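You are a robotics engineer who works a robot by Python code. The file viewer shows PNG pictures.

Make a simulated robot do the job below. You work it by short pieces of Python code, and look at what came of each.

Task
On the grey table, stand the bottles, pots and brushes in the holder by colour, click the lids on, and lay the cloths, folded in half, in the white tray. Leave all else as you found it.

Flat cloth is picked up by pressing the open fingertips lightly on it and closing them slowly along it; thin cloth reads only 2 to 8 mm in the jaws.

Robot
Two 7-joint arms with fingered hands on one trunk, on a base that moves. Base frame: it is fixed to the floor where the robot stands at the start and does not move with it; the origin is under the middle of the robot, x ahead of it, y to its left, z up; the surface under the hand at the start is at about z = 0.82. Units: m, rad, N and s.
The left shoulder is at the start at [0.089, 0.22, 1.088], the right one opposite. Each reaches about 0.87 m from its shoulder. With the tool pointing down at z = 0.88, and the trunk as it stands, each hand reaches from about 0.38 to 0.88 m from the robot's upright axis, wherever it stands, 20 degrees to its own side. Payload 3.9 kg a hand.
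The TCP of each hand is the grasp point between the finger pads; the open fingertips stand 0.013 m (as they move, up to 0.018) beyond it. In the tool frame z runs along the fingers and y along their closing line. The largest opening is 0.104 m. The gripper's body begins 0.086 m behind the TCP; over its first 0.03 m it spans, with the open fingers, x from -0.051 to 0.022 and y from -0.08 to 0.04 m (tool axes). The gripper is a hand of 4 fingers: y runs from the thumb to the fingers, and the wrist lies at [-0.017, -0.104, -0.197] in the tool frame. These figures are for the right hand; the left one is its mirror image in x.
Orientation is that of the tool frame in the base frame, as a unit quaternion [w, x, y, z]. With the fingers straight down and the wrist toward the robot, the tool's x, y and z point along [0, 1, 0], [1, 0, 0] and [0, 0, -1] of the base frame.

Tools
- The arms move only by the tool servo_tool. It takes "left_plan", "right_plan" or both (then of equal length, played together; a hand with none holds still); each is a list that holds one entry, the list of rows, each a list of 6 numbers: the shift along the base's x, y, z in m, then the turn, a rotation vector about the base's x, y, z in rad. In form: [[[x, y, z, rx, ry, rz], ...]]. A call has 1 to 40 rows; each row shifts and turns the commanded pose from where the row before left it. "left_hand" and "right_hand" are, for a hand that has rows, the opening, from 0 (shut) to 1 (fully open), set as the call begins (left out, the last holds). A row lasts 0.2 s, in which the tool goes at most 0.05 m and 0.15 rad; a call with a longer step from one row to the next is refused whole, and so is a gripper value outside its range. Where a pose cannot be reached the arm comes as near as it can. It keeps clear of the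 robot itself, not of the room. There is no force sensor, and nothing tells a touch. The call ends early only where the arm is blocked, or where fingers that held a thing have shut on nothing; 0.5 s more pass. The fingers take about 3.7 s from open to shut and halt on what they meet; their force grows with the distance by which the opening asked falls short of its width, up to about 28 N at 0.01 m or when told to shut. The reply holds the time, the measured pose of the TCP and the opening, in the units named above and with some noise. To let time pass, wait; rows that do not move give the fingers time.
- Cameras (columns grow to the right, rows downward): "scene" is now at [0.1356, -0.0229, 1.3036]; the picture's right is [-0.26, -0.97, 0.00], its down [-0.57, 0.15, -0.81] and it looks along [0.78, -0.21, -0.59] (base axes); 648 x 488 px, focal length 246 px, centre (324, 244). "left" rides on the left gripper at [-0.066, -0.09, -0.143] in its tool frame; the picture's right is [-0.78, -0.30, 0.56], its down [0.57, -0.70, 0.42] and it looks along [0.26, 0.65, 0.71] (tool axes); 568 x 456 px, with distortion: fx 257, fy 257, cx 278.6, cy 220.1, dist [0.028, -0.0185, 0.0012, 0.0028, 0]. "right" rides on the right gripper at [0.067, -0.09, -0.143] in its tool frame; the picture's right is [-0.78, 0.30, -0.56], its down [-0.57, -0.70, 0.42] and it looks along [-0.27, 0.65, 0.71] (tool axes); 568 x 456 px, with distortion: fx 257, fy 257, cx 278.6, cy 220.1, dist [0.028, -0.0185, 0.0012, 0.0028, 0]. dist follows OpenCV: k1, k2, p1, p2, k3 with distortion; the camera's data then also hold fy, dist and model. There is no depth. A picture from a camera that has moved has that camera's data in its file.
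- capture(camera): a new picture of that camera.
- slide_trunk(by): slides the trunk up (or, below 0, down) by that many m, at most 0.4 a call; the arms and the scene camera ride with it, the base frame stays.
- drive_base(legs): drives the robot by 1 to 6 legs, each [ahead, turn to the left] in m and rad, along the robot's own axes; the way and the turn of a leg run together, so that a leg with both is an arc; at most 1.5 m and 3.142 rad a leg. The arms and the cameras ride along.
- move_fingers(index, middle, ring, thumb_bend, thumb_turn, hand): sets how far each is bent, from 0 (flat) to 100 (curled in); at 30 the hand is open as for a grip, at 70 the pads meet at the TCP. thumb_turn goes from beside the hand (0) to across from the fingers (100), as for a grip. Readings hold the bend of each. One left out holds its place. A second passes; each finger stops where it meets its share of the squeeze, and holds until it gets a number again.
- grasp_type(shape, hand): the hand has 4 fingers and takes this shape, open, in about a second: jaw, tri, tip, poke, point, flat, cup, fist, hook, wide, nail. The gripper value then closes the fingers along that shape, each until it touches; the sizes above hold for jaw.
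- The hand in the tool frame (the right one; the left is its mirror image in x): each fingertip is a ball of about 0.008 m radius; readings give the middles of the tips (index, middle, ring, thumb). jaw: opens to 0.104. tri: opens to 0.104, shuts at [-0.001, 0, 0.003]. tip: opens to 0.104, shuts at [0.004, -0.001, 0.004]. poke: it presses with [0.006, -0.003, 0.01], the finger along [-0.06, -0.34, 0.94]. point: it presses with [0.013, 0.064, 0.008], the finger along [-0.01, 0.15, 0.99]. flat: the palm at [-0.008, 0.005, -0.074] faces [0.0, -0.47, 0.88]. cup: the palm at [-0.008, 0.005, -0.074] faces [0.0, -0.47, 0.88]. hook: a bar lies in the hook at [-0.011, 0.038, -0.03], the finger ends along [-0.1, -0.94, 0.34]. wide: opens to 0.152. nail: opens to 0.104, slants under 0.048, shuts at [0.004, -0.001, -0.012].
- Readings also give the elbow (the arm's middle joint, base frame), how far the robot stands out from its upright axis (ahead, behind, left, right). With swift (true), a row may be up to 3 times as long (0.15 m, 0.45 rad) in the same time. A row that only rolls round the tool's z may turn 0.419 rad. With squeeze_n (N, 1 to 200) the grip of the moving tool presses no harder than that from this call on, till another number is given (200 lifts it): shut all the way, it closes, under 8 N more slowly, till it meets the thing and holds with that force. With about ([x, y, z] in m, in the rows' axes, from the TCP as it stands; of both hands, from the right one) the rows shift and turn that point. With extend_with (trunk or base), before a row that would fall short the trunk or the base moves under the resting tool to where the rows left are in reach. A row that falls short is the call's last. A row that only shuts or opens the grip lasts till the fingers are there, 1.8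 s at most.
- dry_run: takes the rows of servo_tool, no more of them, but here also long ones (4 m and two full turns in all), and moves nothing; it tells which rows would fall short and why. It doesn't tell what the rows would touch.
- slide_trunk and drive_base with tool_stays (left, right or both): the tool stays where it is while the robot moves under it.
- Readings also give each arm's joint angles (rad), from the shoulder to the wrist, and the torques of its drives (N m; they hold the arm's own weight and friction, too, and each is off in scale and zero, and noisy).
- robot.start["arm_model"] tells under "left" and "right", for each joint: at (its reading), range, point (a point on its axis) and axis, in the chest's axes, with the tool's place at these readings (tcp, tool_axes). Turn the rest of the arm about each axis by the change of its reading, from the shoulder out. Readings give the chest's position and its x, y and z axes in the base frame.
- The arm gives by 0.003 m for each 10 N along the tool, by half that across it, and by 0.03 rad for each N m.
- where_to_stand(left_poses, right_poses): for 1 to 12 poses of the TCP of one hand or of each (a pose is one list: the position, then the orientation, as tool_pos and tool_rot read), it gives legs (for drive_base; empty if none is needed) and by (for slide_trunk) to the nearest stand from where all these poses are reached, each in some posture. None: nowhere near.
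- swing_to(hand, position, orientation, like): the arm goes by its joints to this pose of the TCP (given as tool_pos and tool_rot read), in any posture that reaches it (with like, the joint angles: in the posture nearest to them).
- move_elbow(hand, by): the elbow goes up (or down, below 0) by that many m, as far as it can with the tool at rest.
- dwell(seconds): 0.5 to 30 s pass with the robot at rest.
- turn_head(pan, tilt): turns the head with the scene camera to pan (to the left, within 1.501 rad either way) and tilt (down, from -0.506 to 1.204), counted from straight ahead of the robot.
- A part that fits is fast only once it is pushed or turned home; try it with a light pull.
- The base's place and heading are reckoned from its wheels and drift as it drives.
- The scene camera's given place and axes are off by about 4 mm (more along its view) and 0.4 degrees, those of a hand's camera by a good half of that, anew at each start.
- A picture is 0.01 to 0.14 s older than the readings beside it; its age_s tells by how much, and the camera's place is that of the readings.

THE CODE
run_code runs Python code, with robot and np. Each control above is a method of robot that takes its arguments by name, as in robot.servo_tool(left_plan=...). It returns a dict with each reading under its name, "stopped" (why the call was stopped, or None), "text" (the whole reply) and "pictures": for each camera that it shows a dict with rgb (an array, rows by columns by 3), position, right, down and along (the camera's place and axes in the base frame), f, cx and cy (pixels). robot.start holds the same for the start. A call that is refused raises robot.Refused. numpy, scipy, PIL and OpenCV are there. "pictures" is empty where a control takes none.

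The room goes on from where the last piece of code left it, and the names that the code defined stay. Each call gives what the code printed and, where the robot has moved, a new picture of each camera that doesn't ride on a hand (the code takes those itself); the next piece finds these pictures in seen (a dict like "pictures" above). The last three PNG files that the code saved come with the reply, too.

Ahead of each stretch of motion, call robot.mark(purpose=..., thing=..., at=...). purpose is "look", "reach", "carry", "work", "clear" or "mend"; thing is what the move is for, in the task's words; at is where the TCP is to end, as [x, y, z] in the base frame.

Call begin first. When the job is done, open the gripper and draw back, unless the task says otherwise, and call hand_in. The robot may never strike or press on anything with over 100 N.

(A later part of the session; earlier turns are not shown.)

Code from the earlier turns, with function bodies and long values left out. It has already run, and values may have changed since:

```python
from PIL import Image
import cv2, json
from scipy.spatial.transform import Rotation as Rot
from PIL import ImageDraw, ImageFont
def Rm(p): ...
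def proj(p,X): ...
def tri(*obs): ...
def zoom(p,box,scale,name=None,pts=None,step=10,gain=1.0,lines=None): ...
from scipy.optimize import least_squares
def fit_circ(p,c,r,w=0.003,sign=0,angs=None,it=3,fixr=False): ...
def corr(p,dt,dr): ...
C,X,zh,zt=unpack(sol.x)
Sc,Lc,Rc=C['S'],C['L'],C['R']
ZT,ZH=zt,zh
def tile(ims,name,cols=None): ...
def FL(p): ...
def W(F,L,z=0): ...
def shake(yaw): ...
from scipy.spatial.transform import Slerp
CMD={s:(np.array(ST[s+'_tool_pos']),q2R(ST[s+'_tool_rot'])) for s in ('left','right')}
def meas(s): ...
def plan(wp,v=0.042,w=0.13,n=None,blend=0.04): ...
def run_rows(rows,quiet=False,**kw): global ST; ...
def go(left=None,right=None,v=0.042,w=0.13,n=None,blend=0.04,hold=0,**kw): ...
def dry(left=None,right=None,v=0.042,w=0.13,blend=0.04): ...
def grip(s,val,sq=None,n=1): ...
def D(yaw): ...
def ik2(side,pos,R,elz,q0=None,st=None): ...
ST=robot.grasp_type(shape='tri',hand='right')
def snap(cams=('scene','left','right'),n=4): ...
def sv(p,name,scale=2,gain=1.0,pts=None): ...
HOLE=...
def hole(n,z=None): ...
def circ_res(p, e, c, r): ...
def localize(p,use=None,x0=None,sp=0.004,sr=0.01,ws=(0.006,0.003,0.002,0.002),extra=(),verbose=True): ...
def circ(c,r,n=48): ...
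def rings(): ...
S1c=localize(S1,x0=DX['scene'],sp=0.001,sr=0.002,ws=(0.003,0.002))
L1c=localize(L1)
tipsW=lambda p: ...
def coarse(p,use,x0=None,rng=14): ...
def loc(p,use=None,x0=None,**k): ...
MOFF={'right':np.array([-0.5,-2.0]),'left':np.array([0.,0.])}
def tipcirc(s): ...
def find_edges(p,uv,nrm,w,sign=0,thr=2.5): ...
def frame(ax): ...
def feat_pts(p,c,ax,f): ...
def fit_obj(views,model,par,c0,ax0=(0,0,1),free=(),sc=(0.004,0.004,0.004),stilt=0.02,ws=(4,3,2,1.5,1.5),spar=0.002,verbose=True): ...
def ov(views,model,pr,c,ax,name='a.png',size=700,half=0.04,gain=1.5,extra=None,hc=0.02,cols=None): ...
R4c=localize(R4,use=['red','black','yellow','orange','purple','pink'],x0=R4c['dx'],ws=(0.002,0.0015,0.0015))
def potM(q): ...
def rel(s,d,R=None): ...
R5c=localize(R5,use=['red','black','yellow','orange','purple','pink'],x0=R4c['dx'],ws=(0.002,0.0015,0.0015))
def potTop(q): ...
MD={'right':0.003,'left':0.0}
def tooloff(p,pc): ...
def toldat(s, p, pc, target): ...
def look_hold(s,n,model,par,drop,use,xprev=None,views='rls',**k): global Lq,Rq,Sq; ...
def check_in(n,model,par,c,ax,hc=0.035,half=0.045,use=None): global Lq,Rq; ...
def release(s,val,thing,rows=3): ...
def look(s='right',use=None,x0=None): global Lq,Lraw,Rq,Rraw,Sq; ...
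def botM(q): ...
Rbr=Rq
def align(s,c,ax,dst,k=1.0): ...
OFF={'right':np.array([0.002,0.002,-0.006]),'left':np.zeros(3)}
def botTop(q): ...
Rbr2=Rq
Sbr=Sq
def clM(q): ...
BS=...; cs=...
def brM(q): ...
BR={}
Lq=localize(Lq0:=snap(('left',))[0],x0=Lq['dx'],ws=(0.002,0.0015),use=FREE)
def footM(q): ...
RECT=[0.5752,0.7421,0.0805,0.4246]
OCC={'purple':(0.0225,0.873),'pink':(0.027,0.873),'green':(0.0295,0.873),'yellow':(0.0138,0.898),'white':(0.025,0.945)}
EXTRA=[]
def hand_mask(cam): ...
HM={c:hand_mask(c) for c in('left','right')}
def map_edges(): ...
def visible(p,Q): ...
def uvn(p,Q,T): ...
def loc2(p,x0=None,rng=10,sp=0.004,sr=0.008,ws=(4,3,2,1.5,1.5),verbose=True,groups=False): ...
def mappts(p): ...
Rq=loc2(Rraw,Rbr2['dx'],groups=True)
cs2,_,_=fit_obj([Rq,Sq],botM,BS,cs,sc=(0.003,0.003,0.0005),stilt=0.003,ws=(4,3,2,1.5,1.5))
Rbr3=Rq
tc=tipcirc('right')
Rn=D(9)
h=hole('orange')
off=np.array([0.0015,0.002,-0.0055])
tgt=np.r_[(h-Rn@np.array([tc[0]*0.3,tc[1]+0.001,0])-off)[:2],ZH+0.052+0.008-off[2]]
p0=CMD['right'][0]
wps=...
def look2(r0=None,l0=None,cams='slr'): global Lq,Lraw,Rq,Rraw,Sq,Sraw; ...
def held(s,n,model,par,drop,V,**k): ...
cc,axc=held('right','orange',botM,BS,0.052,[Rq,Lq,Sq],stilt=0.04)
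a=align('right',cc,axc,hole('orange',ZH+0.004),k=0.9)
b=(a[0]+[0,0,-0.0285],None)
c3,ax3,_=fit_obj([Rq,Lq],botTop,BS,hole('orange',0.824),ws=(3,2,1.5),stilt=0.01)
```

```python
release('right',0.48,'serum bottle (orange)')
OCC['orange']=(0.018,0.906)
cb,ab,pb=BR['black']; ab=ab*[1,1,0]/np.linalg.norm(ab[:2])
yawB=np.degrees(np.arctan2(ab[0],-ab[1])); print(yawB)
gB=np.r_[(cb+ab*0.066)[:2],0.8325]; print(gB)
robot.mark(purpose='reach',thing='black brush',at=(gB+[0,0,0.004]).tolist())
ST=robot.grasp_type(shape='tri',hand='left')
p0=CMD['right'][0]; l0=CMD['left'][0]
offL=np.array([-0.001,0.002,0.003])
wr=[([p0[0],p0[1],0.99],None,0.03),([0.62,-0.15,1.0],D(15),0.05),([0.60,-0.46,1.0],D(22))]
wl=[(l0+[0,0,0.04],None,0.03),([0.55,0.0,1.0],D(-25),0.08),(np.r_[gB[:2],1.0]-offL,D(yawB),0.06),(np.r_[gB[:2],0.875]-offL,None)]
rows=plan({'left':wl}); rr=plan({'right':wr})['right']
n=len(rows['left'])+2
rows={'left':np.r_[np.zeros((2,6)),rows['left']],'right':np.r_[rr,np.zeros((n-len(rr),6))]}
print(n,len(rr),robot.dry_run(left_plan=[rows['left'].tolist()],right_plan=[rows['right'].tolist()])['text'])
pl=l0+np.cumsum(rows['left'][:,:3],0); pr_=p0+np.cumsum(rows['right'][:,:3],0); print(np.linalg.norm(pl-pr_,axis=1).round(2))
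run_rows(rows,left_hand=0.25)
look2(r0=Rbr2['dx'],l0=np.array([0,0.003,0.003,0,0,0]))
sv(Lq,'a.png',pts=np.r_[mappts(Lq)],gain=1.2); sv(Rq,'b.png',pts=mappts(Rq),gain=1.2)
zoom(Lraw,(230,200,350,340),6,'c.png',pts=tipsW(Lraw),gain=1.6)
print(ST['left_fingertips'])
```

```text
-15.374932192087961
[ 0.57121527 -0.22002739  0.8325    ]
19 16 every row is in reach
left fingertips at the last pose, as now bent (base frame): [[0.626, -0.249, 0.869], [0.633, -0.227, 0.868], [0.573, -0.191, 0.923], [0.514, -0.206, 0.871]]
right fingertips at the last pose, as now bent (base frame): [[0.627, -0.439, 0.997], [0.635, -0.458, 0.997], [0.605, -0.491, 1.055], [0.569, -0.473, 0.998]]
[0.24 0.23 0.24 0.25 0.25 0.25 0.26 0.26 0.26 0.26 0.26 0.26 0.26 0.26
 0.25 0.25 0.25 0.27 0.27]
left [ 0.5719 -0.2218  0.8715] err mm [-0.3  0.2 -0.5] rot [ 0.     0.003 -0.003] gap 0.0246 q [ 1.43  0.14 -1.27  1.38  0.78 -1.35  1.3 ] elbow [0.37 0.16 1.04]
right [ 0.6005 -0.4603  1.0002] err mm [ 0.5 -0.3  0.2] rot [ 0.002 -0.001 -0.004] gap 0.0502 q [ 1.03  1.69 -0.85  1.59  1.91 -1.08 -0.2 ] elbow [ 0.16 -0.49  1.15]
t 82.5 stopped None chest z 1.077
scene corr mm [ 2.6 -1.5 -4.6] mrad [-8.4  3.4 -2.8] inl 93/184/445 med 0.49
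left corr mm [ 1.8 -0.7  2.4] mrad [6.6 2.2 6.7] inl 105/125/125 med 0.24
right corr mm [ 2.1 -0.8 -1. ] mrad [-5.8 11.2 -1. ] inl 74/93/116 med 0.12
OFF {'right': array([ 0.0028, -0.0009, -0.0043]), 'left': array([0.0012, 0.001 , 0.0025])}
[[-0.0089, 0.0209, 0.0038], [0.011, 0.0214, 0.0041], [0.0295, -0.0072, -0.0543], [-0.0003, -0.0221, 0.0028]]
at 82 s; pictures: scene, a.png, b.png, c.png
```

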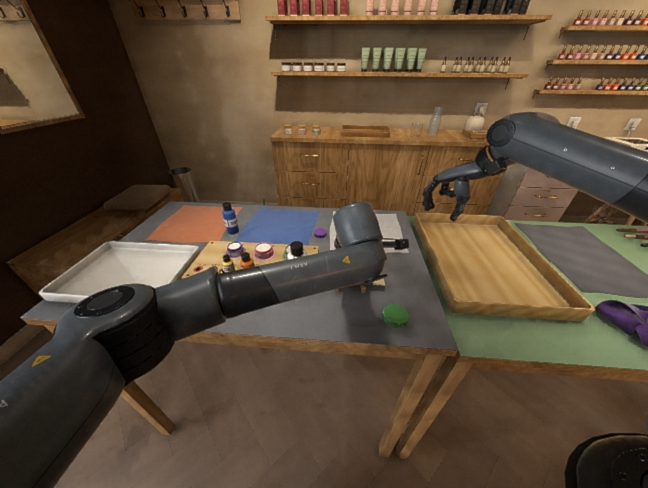

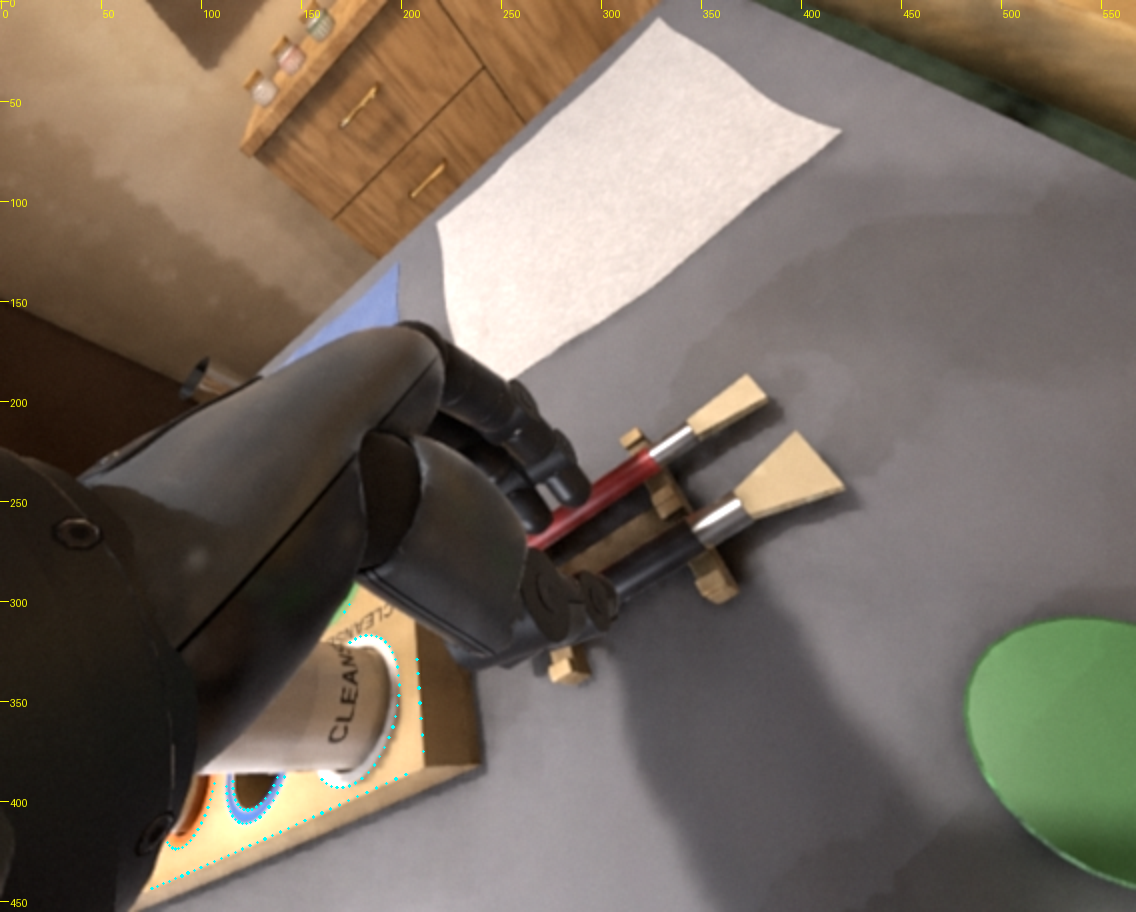

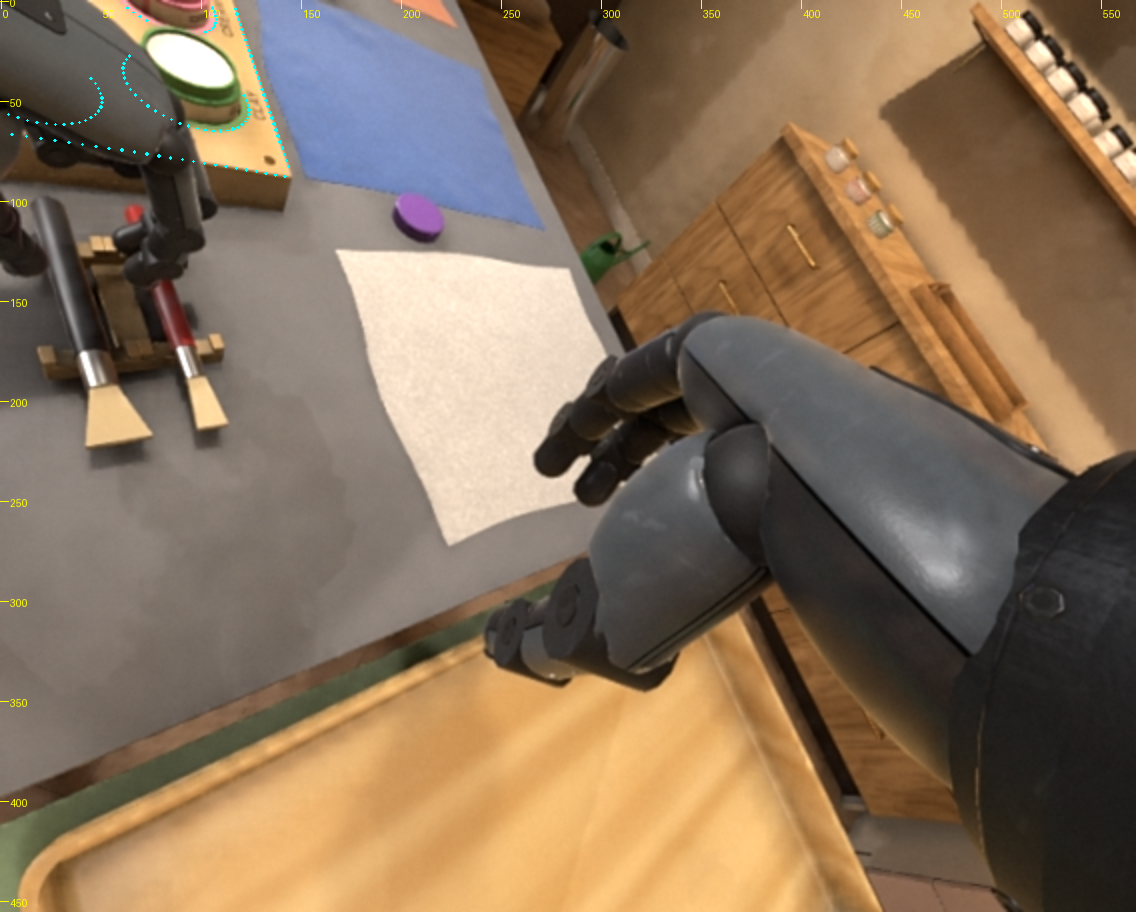

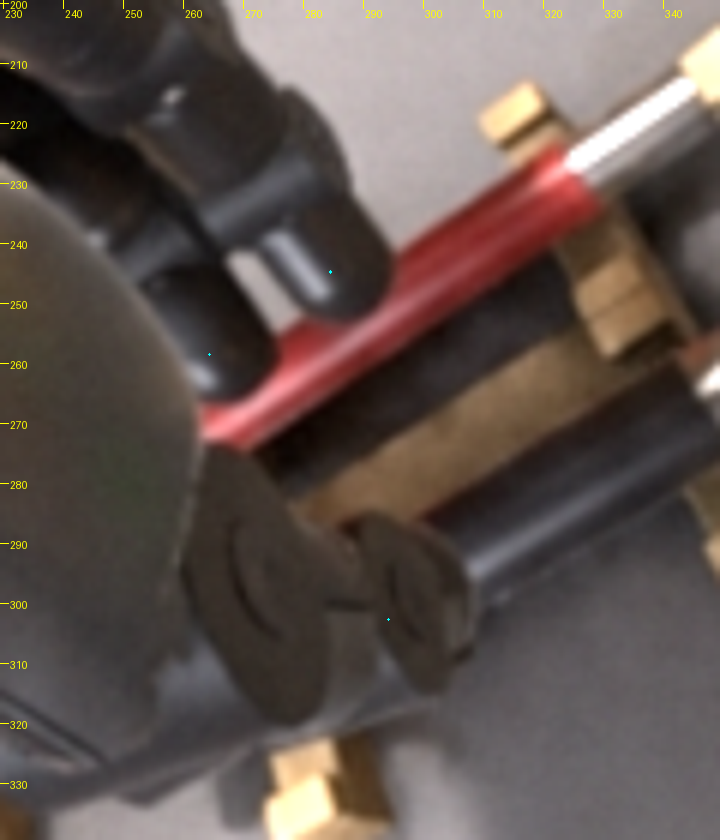

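```python
MOFF['left']=np.array([1.3,-0.8]); OFF['left']=tooloff(Lraw,Lq); print(OFF['left'])
tw=tipsW(Lraw)+OFF['left']
# plane through the index fingertip, square to the brush
def planeview(p,o,ex,ey,xr,yr,res=0.00015,gain=1.6,marks=(),grid=0.01):
    xs=np.arange(xr[0],xr[1],res); ys=np.arange(yr[1],yr[0],-res); A,B=np.meshgrid(xs,ys)
    Xw=o+A[...,None]*ex+B[...,None]*ey
    uv=proj(p,Xw.reshape(-1,3)).reshape(A.shape+(2,)).astype(np.float32)
    I=Image.fromarray(np.clip(cv2.remap(np.asarray(p['rgb'],np.float32),uv[...,0],uv[...,1],cv2.INTER_CUBIC)*gain,0,255).astype(np.uint8)); d=ImageDraw.Draw(I,'RGBA')
    for k in range(int(np.ceil(xr[0]/grid)),int(xr[1]/grid)+1):
        x=(k*grid-xr[0])/res; d.line([(x,0),(x,I.height)],fill=(0,255,255,60)); d.text((x+2,2),str(round(k*grid*1000)),fill=(255,255,0,255))
    for k in range(int(np.ceil(yr[0]/grid)),int(yr[1]/grid)+1):
        y=(yr[1]-k*grid)/res; d.line([(0,y),(I.width,y)],fill=(0,255,255,60)); d.text((2,y),str(round(k*grid*1000)),fill=(255,255,0,255))
    for a,b,r in marks: d.ellipse([(a-r-xr[0])/res,(yr[1]-b-r)/res,(a+r-xr[0])/res,(yr[1]-b+r)/res],outline=(255,0,0,255))
    return I
Rl=meas('left')[1]; o=meas('left')[0]+OFF['left']
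tile([planeview(Rq,o+Rl[:,0]*-0.009,Rl[:,1],-Rl[:,2],(-0.045,0.07),(-0.03,0.07),marks=[(0.021,-0.0038,0.008)]),zoom(Rq,(0,60,130,190),5,pts=tw,gain=1.8)],'a.png')
print(tri((Lq,(285.5,244.2)),(Rq,(70.2,134.5))),tw[0])
```

```text
[ 1.10208414e-03 -3.59429295e-05  2.11018901e-03]
(array([ 0.59567688, -0.23405011,  0.86578971]), [0.0014, 0.0014]) [ 0.59074621 -0.23600434  0.86975502]
at 82 s; pictures: a.png
```

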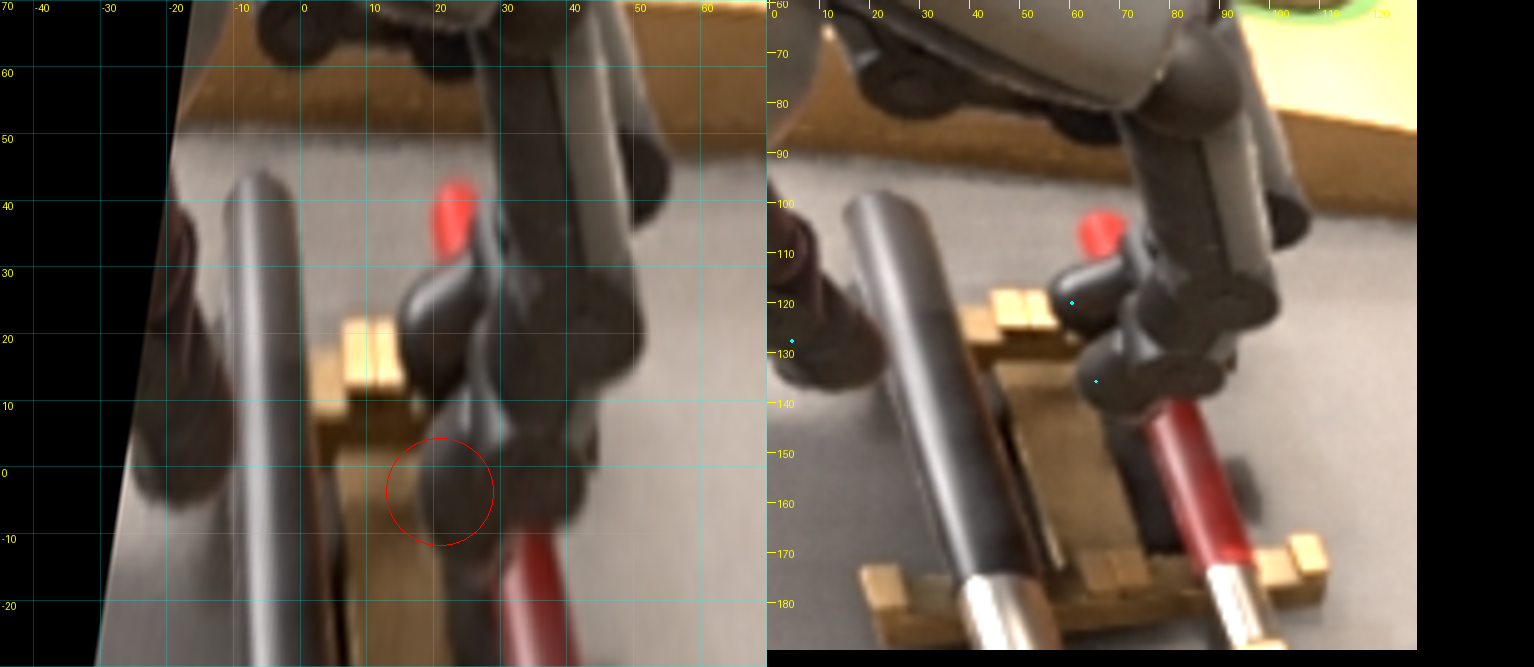

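```python
def corner(p,uv,win=3):
    g=np.asarray(p['rgb'],np.float32).mean(2)
    c=np.array([[uv]],np.float32); cv2.cornerSubPix(g,c,(win,win),(-1,-1),(3,30,0.01)); return c[0,0].astype(float)
def zz(uv,s): return np.array(uv)/s-0.5
o2={'r1':(256,536),'r2':(288,524),'b1':(134,576),'b2':(208,549),'wNL':(380,297)}
o3={'r1':(897,970),'r2':(940,951),'b1':(729,1028),'b2':(833,989),'wNL':(1006,556)}
oc_={'r1':(620,645),'r2':(640,629),'b1':(546,699),'b2':(592,664),'wNL':(597,372)}
oL={'r2':(747,374),'r1':(768,399),'b2':(796,431),'b1':(846,488)}
oR={'r1':(195,430),'r2':(229,424),'b1':(85,447),'b2':(152,436),'wNL':(336,250)}
LM={}
for k in o2:
    LM[k],e=tri((Rbr2,corner(Rbr2,zz(o2[k],2))),(Rbr3,corner(Rbr3,zz(o3[k],4))),(Rc,corner(Rc,zz(oc_[k],3)))); print(k,LM[k].round(4),e)
for p,o_ in ((Lq,oL),(Rq,oR)):
    print(p['cam'],{k:(corner(p,zz(o_[k],2))-proj(p,LM[k])[0]).round(1).tolist() for k in o_})
c_,r_,e_,_=fit_circ(Rbr3,X['glid']*[1,1,0]+[0,0,0.825],0.029,0.002); print(c_,r_,e_)
c_,r_,e_,_=fit_circ(Lq,X['glid']*[1,1,0]+[0,0,0.825],0.029,0.004); print(c_,r_,e_)
ex=np.r_[feat_pts(Lq,BR['black'][0],BR['black'][1],('s',0.0073,0,0.1))[2],feat_pts(Lq,BR['red'][0],BR['red'][1],('s',0.006,0,0.1))[2]]
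ex2=np.r_[feat_pts(Rq,BR['black'][0],BR['black'][1],('s',0.0073,0,0.1))[2],feat_pts(Rq,BR['red'][0],BR['red'][1],('s',0.006,0,0.1))[2]]
tile([zoom(Lq,(250,170,440,350),4,pts=np.r_[ex,list(LM.values())],gain=1.5,step=20),zoom(Rq,(0,70,180,240),4,pts=np.r_[ex2,list(LM.values())],gain=1.6,step=20)],'a.png')
```

```text
r1 [ 0.5811 -0.3124  0.8322] [0.0004, 0.0005, 0.0004]
r2 [ 0.5946 -0.3162  0.833 ] [0.0002, 0.0005, 0.0003]
b1 [ 0.5362 -0.3     0.8314] [0.0004, 0.0009, 0.0006]
b2 [ 0.5608 -0.3073  0.836 ] [0.0002, 0.0003, 0.0001]
wNL [ 0.7459 -0.2096  0.8125] [0.0002, 0.0004, 0.0003]
left {'r2': [0.3, 0.4], 'r1': [0.6, 0.6], 'b2': [0.1, 1.3], 'b1': [0.7, 0.8]}
right {'r1': [-1.1, -1.6], 'r2': [-0.6, -1.8], 'b1': [-0.8, -3.1], 'b2': [0.1, -1.7], 'wNL': [-0.9, -0.3]}
[ 0.45311304 -0.28742166  0.825     ] 0.02878792980892708 0.0001360361782391517
[ 0.45092598 -0.28755661  0.825     ] 0.029411794319699452 0.00015801811682658595
at 82 s; pictures: a.png
```

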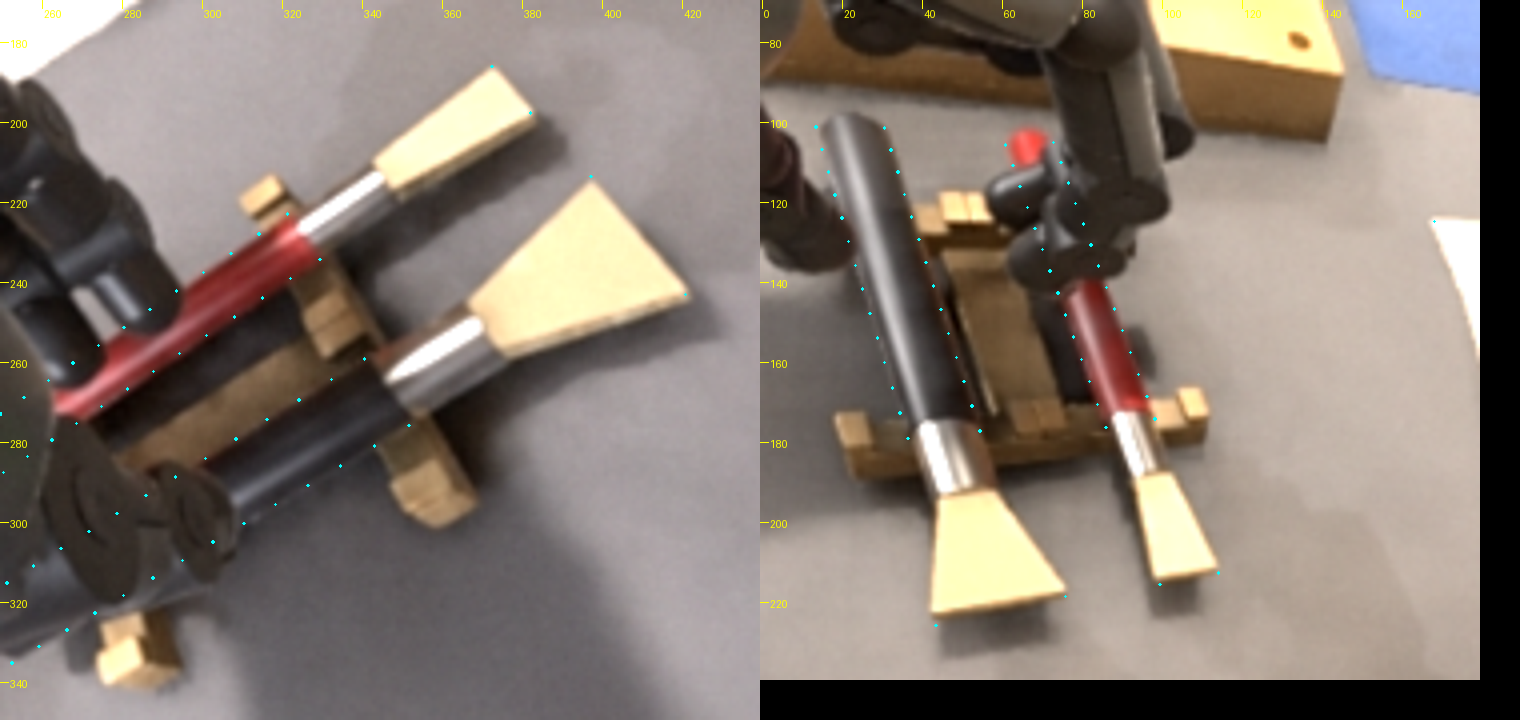

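```python
def refine_pts(p,raw,pts,sg=0.4,sp=0.004,sr=0.008):
    # joint: map edges found around the present pose + point landmarks
    x=p['dx'].copy(); xp=x.copy(); Q,T,S,G=map_edges(); v=visible(p,Q); Q,T,S,G=Q[v],T[v],S[v],G[v]
    for w in (3,2,1.5,1.5):
        q=corr(raw,x[:3],x[3:]); a,nr=uvn(q,Q,T); E_=a.copy(); ok=np.zeros(len(a),bool)
        for s_ in (0,1,-1):
            m=S==s_
            if m.any(): E_[m],ok[m],_=find_edges(raw,a[m],nr[m],w,s_)
        def f(x):
            q=corr(raw,x[:3],x[3:]); a,nr=uvn(q,Q[ok],T[ok]); r=((E_[ok]-a)*nr).sum(1)/0.3; s=max(1,w/1.2)
            return np.concatenate([np.sign(r)*s*np.sqrt(np.log1p((r/s)**2))*0.5,(x[:3]-xp[:3])/sp,(x[3:]-xp[3:])/sr]+[(proj(q,Xw)[0]-uv)/sg for Xw,uv in pts])
        x=least_squares(f,x,x_scale=1e-3).x
    q=corr(raw,x[:3],x[3:]); q['dx']=x; print(raw['cam'],(x*1000).round(1),[(proj(q,Xw)[0]-uv).round(1).tolist() for Xw,uv in pts]); return q
GL=np.array([0.4531,-0.2872,0.825]); EXTRA[:]=[(GL,0.0288,0)]
Lq=refine_pts(Lq,Lraw,[(LM[k],corner(Lq,zz(oL[k],2))) for k in oL],sg=0.6)
Rq=refine_pts(Rq,Rraw,[(LM[k],corner(Rq,zz(oR[k],2))) for k in oR],sg=0.6)
OFF['left']=tooloff(Lraw,Lq); print(OFF['left']); tw=tipsW(Lraw)+OFF['left']; o=meas('left')[0]+OFF['left']
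def ballview(p,c,h=0.02,gain=2.0,res=0.0001):
    d=c-p['position']; d/=np.linalg.norm(d); ex=np.cross(d,[0,0,1.]); ex/=np.linalg.norm(ex); ey=np.cross(ex,d)
    return planeview(p,c,ex,ey,(-h,h),(-h,h),res,gain,marks=[(0,0,0.008)],grid=0.005),ex,ey
V=[ballview(p,tw[i]) for p in (Lq,Rq) for i in (0,1,3)]
tile([v[0] for v in V],'a.png',3); print([(v[1].round(2),v[2].round(2)) for v in V][::3])
```

```text
left [ 2.1 -1.3  1.4  7.6 -1.8 10.1] [[0.5, -0.0], [0.2, -0.2], [0.8, -0.7], [0.3, 0.1]]
right [ 0.2 -3.7  0.9 -7.2  7.3  2.3] [[0.4, -0.2], [-0.2, 0.2], [0.5, 0.8], [-0.6, -0.2], [0.4, 0.1]]
[ 0.00181312 -0.00018586  0.00158205]
[(array([ 0.22, -0.97,  0.  ]), array([0.75, 0.17, 0.64])), (array([ 0.9 , -0.44,  0.  ]), array([0.34, 0.7 , 0.63]))]
at 82 s; pictures: a.png
```

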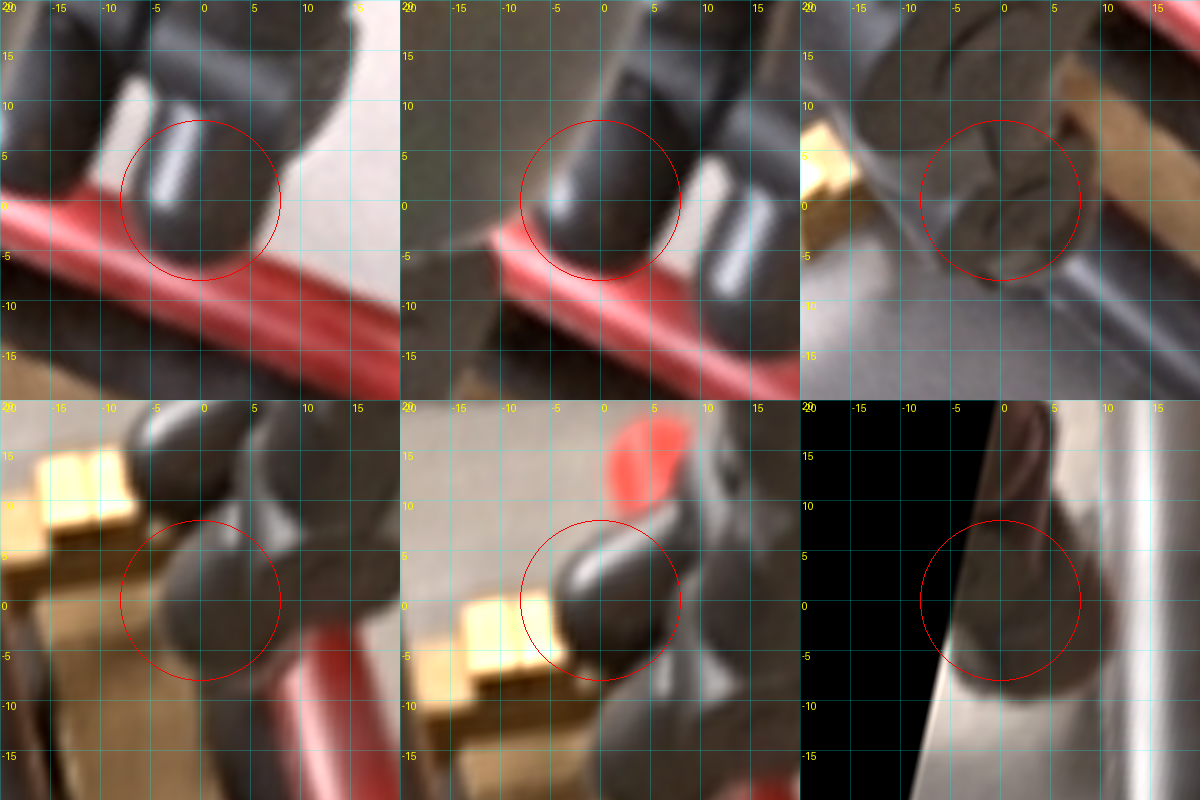

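```python
MD['left']=0.005; MOFF['left']=np.array([1.3,-1.5]); OFF['left']=tooloff(Lraw,Lq); print(OFF['left'])
Rl=CMD['left'][1]
tgt=gB+[0,0,0.0032]-0.0007*Rl[:,1]-OFF['left']
go(left=[([tgt[0],tgt[1],0.862],None,0.006),(tgt,None)],v=0.012,left_hand=0.225)
Lraw,Rraw=snap(('left','right'))
tile([zoom(Lraw,(230,170,440,350),4,gain=1.5,step=20),zoom(Rraw,(0,70,140,240),5,gain=1.8,step=20)],'a.png'); print(ST['left_fingertips'])
```

```text
[ 0.00496548  0.00061762 -0.00224531]
left [ 0.5656 -0.2208  0.8373] err mm [ 0.  -0.3 -0.6] rot [ 0.     0.003 -0.003] gap 0.023 q [ 1.38  0.13 -1.32  1.39  0.72 -1.32  1.33] elbow [0.37 0.16 1.03]
t 83.7 stopped None chest z 1.077
[[-0.0098, 0.0208, 0.0041], [0.0099, 0.019, 0.0038], [0.0295, -0.0072, -0.0543], [0.0003, -0.0208, 0.003]]
at 84 s; pictures: scene, a.png
```

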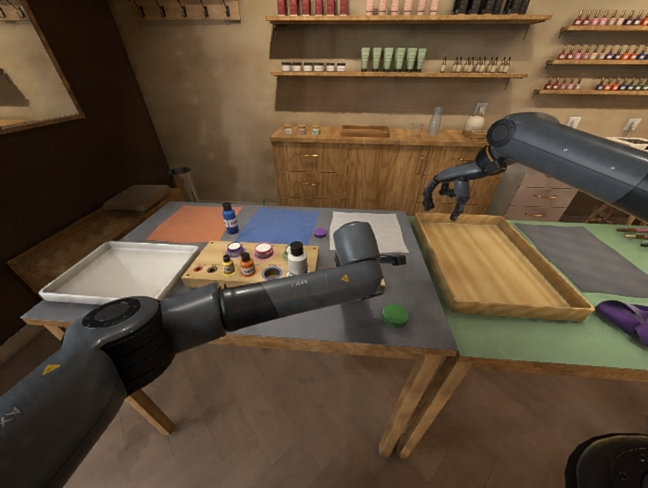

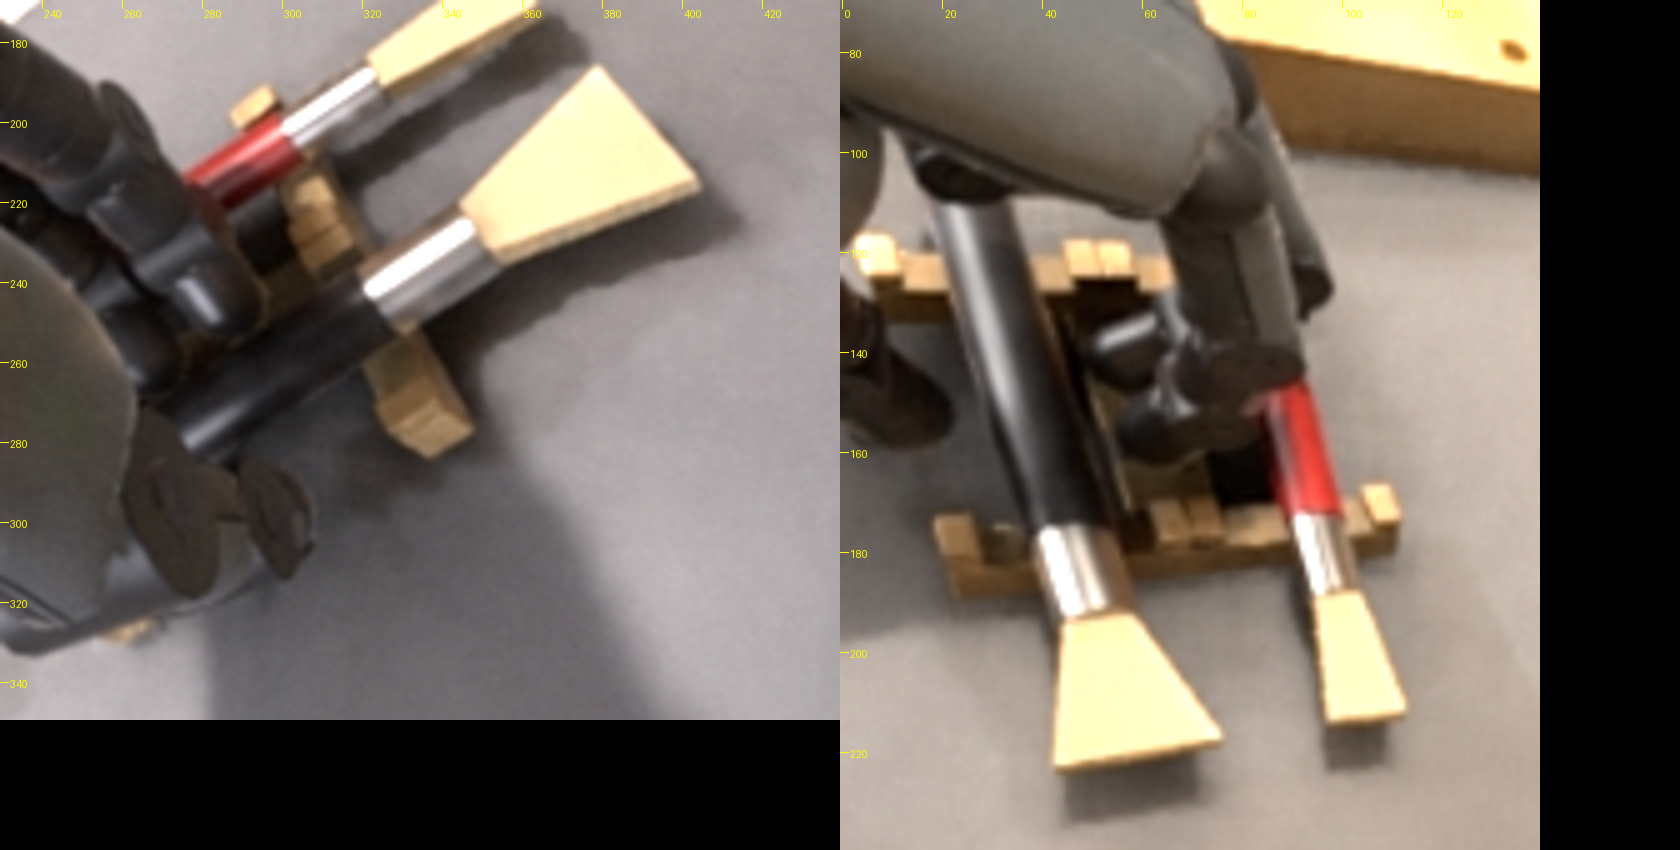

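```python
grip('left',0.0,sq=8)
Lraw,Rraw=snap(('left','right'))
tile([zoom(Lraw,(230,170,440,350),4,gain=1.5,step=20),zoom(Rraw,(0,70,140,240),5,gain=1.8,step=20)],'a.png'); print(ST['left_fingertips'],ST['left_bend'])
```

```text
left [ 0.5656 -0.2208  0.8375] err mm [ 0.  -0.3 -0.4] rot [ 0.001  0.006 -0.003] gap 0.0093 q [ 1.38  0.13 -1.32  1.39  0.72 -1.32  1.33] elbow [0.37 0.16 1.03]
t 85.2 stopped None chest z 1.077
[[-0.0082, 0.013, 0.0042], [0.0109, 0.0114, 0.0039], [0.0297, -0.0071, -0.0601], [0.0002, -0.0135, 0.0029]] [66.0, 66.0, 99.0, 66.0, 100.0]
at 85 s; pictures: scene, a.png
```

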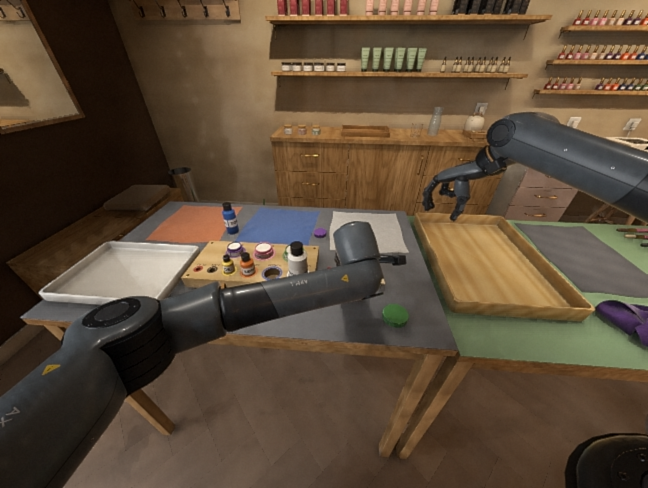

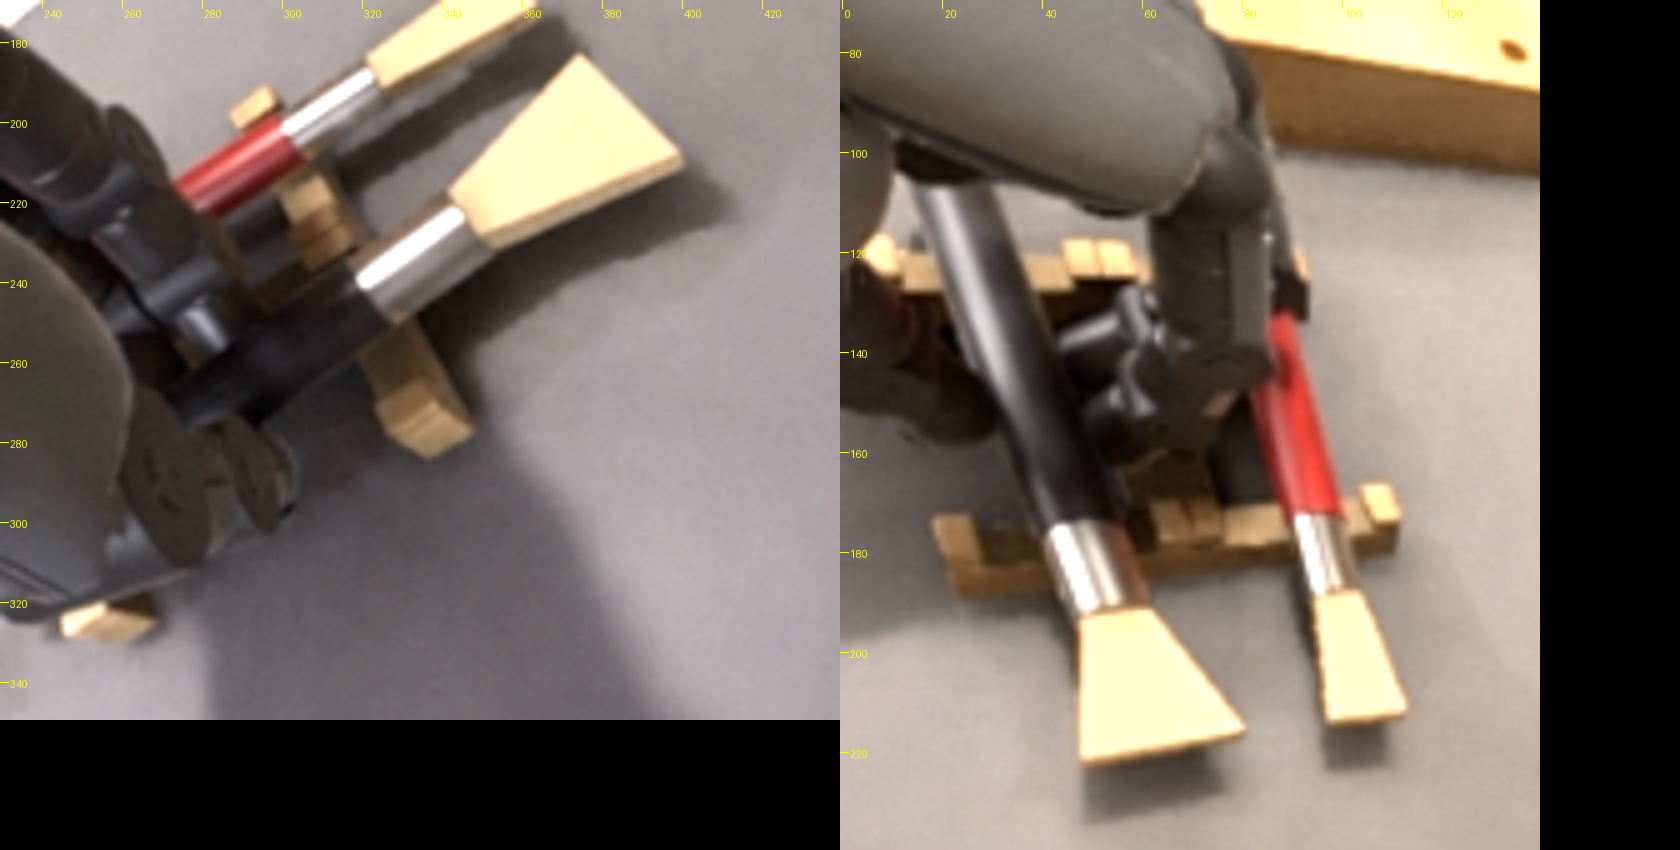

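```python
EXTRA[:]=[(GL,0.0288,0)]
Lq=loc2(Lraw,Lq['dx'],rng=3,sp=0.0015,sr=0.004); Rq=corr(Rraw,Rq['dx'][:3],Rq['dx'][3:6])|{'dx':Rq['dx']}
OFF['left']=tooloff(Lraw,Lq); print(OFF['left'])
u1=corner(Lq,(230+683/4-.5,170+160/4-.5)); u2=corner(Lq,(230+580/4-.5,170+54/4-.5))
v1=corner(Rq,((1080-840)/5-.5,70+765/5-.5)); v2=corner(Rq,((1245-840)/5-.5,70+732/5-.5))
B1,e1_=tri((Lq,u1),(Rq,v1)); B2_,e2_=tri((Lq,u2),(Rq,v2)); print(B1,e1_,B2_,e2_)
def brM2(q): return [('s',q['r'],0.015,0.06),('s',q['r'],0.062,0.1),('s',q['rf'],0.105,0.12),('c',q['r'],q['hf'],'near')]
PB=dict(r=0.0073,rf=0.0068,hf=0.1027)
tipc=(B1+B2_)/2; a0=tipc-(gB+[0.0005,0,0.001]); a0/=np.linalg.norm(a0)
cbh,abh,PB=fit_obj([Lq,Rq],brM2,PB,tipc-a0*0.1533,a0,free=['rf'],ws=(3,2,1.5,1.5),stilt=0.03,sc=(0.003,0.003,0.003))
print('tip',cbh+abh*0.1533,tipc)
ov([Lq,Rq],brM2,PB,cbh,abh,half=0.075,hc=0.09,gain=1.6)
pt,Rt=meas('left'); 
endT=Rt.T@(cbh-pt-OFF['left']); axT=Rt.T@abh; print('in tool',endT.round(4),axT.round(3))
# same in the left camera's own frame
endC=Rm(Lq)@(cbh-Lq['position']); axC=Rm(Lq)@abh
print('tray rim',tri((L1c,zz((742,598),2)),(R4c,zz((0,300),2))), tri((L1c,zz((487,457),2)),(R4c,zz((452,327),2)),(S1c,(60+414/3,170+231/3))))
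```

```text
left corr mm [ 2.9 -0.3  0.9] mrad [ 6.3 -1.3  9.7] inl 62/90/94 med 0.27
[ 0.00571348  0.00143601 -0.00292337]
[ 0.54098222 -0.29998346  0.83133005] [0.0002, 0.0002] [ 0.56615477 -0.30674326  0.83384546] [0.0005, 0.0005]
c [ 0.5863 -0.1531  0.8364] ax [-0.204 -0.977 -0.065] sd mm [0.31 0.16 0.72] {'rf': np.float64(5.65)} inl [('l', 65), ('r', 72)]
tip [ 0.55499684 -0.3028079   0.82651486] [ 0.5535685  -0.30336336  0.83258776]
in tool [ 0.0679 -0.0033 -0.0019] [-0.996  0.065  0.065]
tray rim (array([0.65671864, 0.26547658, 0.79620387]), [0.0234, 0.0234]) (array([0.83442255, 0.19504906, 0.83604878]), [0.0016, 0.0028, 0.0033])
at 85 s; pictures: a.png
```

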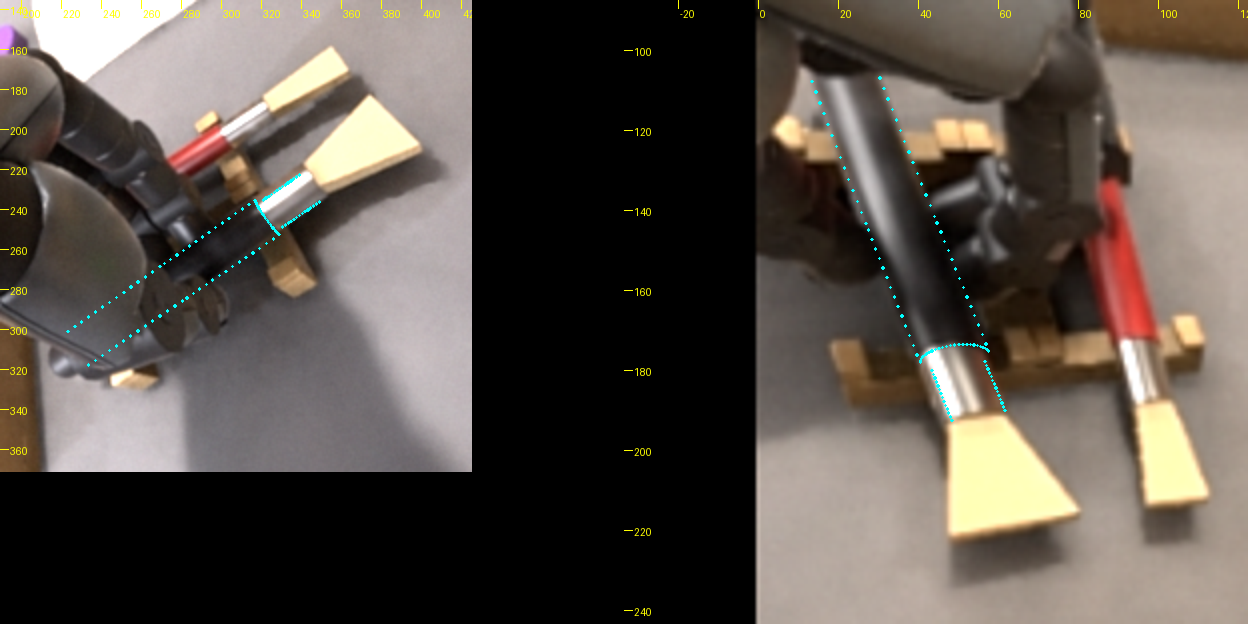

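```python
def upright_R(axT,yawp):
    R0=shake(yawp); a=R0@axT; rv=np.cross(a,[0,0,1.]); n=np.linalg.norm(rv)
    return Rot.from_rotvec(rv/n*np.arcsin(n)).as_matrix()@R0
def slerp(Ra,Rb,t): return Slerp([0,1],Rot.from_matrix([Ra,Rb]))(t).as_matrix()
endT=np.array([0.0672,-0.0053,0.0047]); axT=np.array([-0.997,0.069,-0.017]); axT/=np.linalg.norm(axT)
Ru=upright_R(axT,40); p0,R0=CMD['left']
offL=np.array([0.003,0.007,0.0])
tgt=hole('black',ZH+0.016)-Ru@endT-offL; print(tgt)
wps=[(p0+[0,0,0.07],None,0.03),([0.56,-0.16,1.01],slerp(R0,Ru,0.12),0.05),([0.62,0.07,1.01],slerp(R0,Ru,0.8),0.06),(tgt+[0,0,0.035],Ru,0.02),(tgt,None)]
dry(left=wps,v=0.036,w=0.12)
for elz in (0.85,0.95,1.02):
    q,e,mg,el=ik2('left',tgt-[0,0,0.035],Ru,elz,q0=[0.46,0.92,-0.62,1.66,1.23,0.04,1.35]); print(q.round(2),e,mg,el.round(2),FL(el).round(2))
w_=tgt+Ru@[0.017,-0.104,-0.197]; print('wrist',w_,FL(w_))
```

```text
[0.69208456 0.13197265 0.93153947]
20 rows: every row is in reach
left fingertips at the last pose, as now bent (base frame): [[0.705, 0.132, 0.941], [0.705, 0.133, 0.921], [0.666, 0.187, 0.902], [0.681, 0.124, 0.931]]
[ 0.3   0.58 -0.32  1.73  1.16 -0.23  1.01] 6.839638759527848e-10 0.7787088183240527 [0.19 0.37 0.85] [0.05 0.41]
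[ 0.35  0.72 -0.54  1.67  0.59  0.    1.71] 4.942794469929158e-05 0.8462553797380519 [0.19 0.39 0.87] [0.05 0.44]
[ 0.35  0.72 -0.54  1.67  0.59  0.    1.71] 9.559066858227129e-05 0.8461503463904321 [0.19 0.39 0.88] [0.05 0.44]
wrist [0.52642713 0.28042994 0.91075369] [0.4036965  0.43908497]
at 85 s; pictures: scene
```

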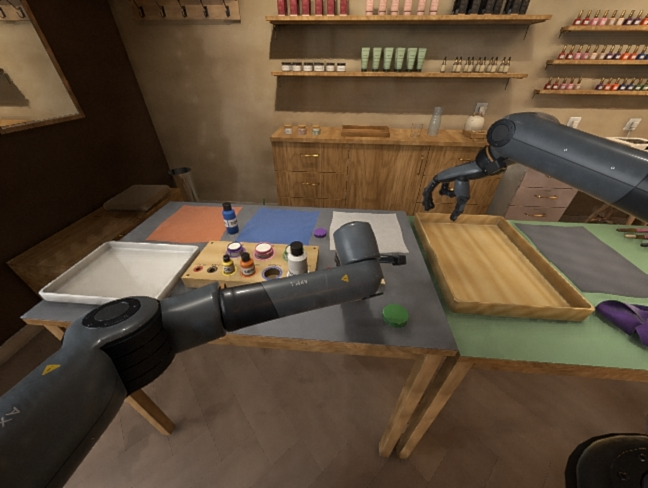

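```python
robot.mark(purpose='carry',thing='black brush',at=(tgt-[0,0,0.033]).tolist())
Lgrip=Lraw
go(left=wps,v=0.036,w=0.12)
EXTRA[:]=[]
look2(l0=np.array([0,0.007,0.002,0,0,0]),cams='sl')
pt,Rt=meas('left'); e0=pt+OFF['left']+Rt@endT; a0=Rt@axT; print(e0,a0,ST['left_fingertips'])
line=e0+np.outer(np.linspace(0,0.1533,16),a0)
sv(Lq,'a.png',pts=np.r_[mappts(Lq),line],gain=1.2); zoom(Sq,(160,200,260,290),11,'b.png',pts=np.r_[line,circ(hole('black'),0.0085,12)],gain=1.3)
```

```text
left [0.692  0.1317 0.9316] err mm [-0.1 -0.3  0.1] rot [-0.    -0.    -0.001] gap 0.009 q [ 0.35  0.71 -0.45  1.76  0.76 -0.13  1.55] elbow [0.2  0.39 0.88]
t 89.6 stopped None chest z 1.0759
scene corr mm [ 2.9 -1.4 -4.4] mrad [-8.3  2.9 -2.7] inl 184/239/445 med 0.28
left corr mm [ 2.3 10.9 -3.7] mrad [5.2 7.6 8.7] inl 113/145/151 med 0.23
OFF {'right': array([ 0.0028, -0.0009, -0.0043]), 'left': array([ 0.007 ,  0.0097, -0.0058])}
[0.69967227 0.13783838 0.85831483] [-7.47202154e-05  7.42521828e-05  9.99999994e-01] [[-0.0082, 0.013, 0.0042], [0.0109, 0.0114, 0.0039], [0.0293, -0.0038, -0.0633], [0.0002, -0.0135, 0.0029]]
at 90 s; pictures: scene, a.png, b.png
```

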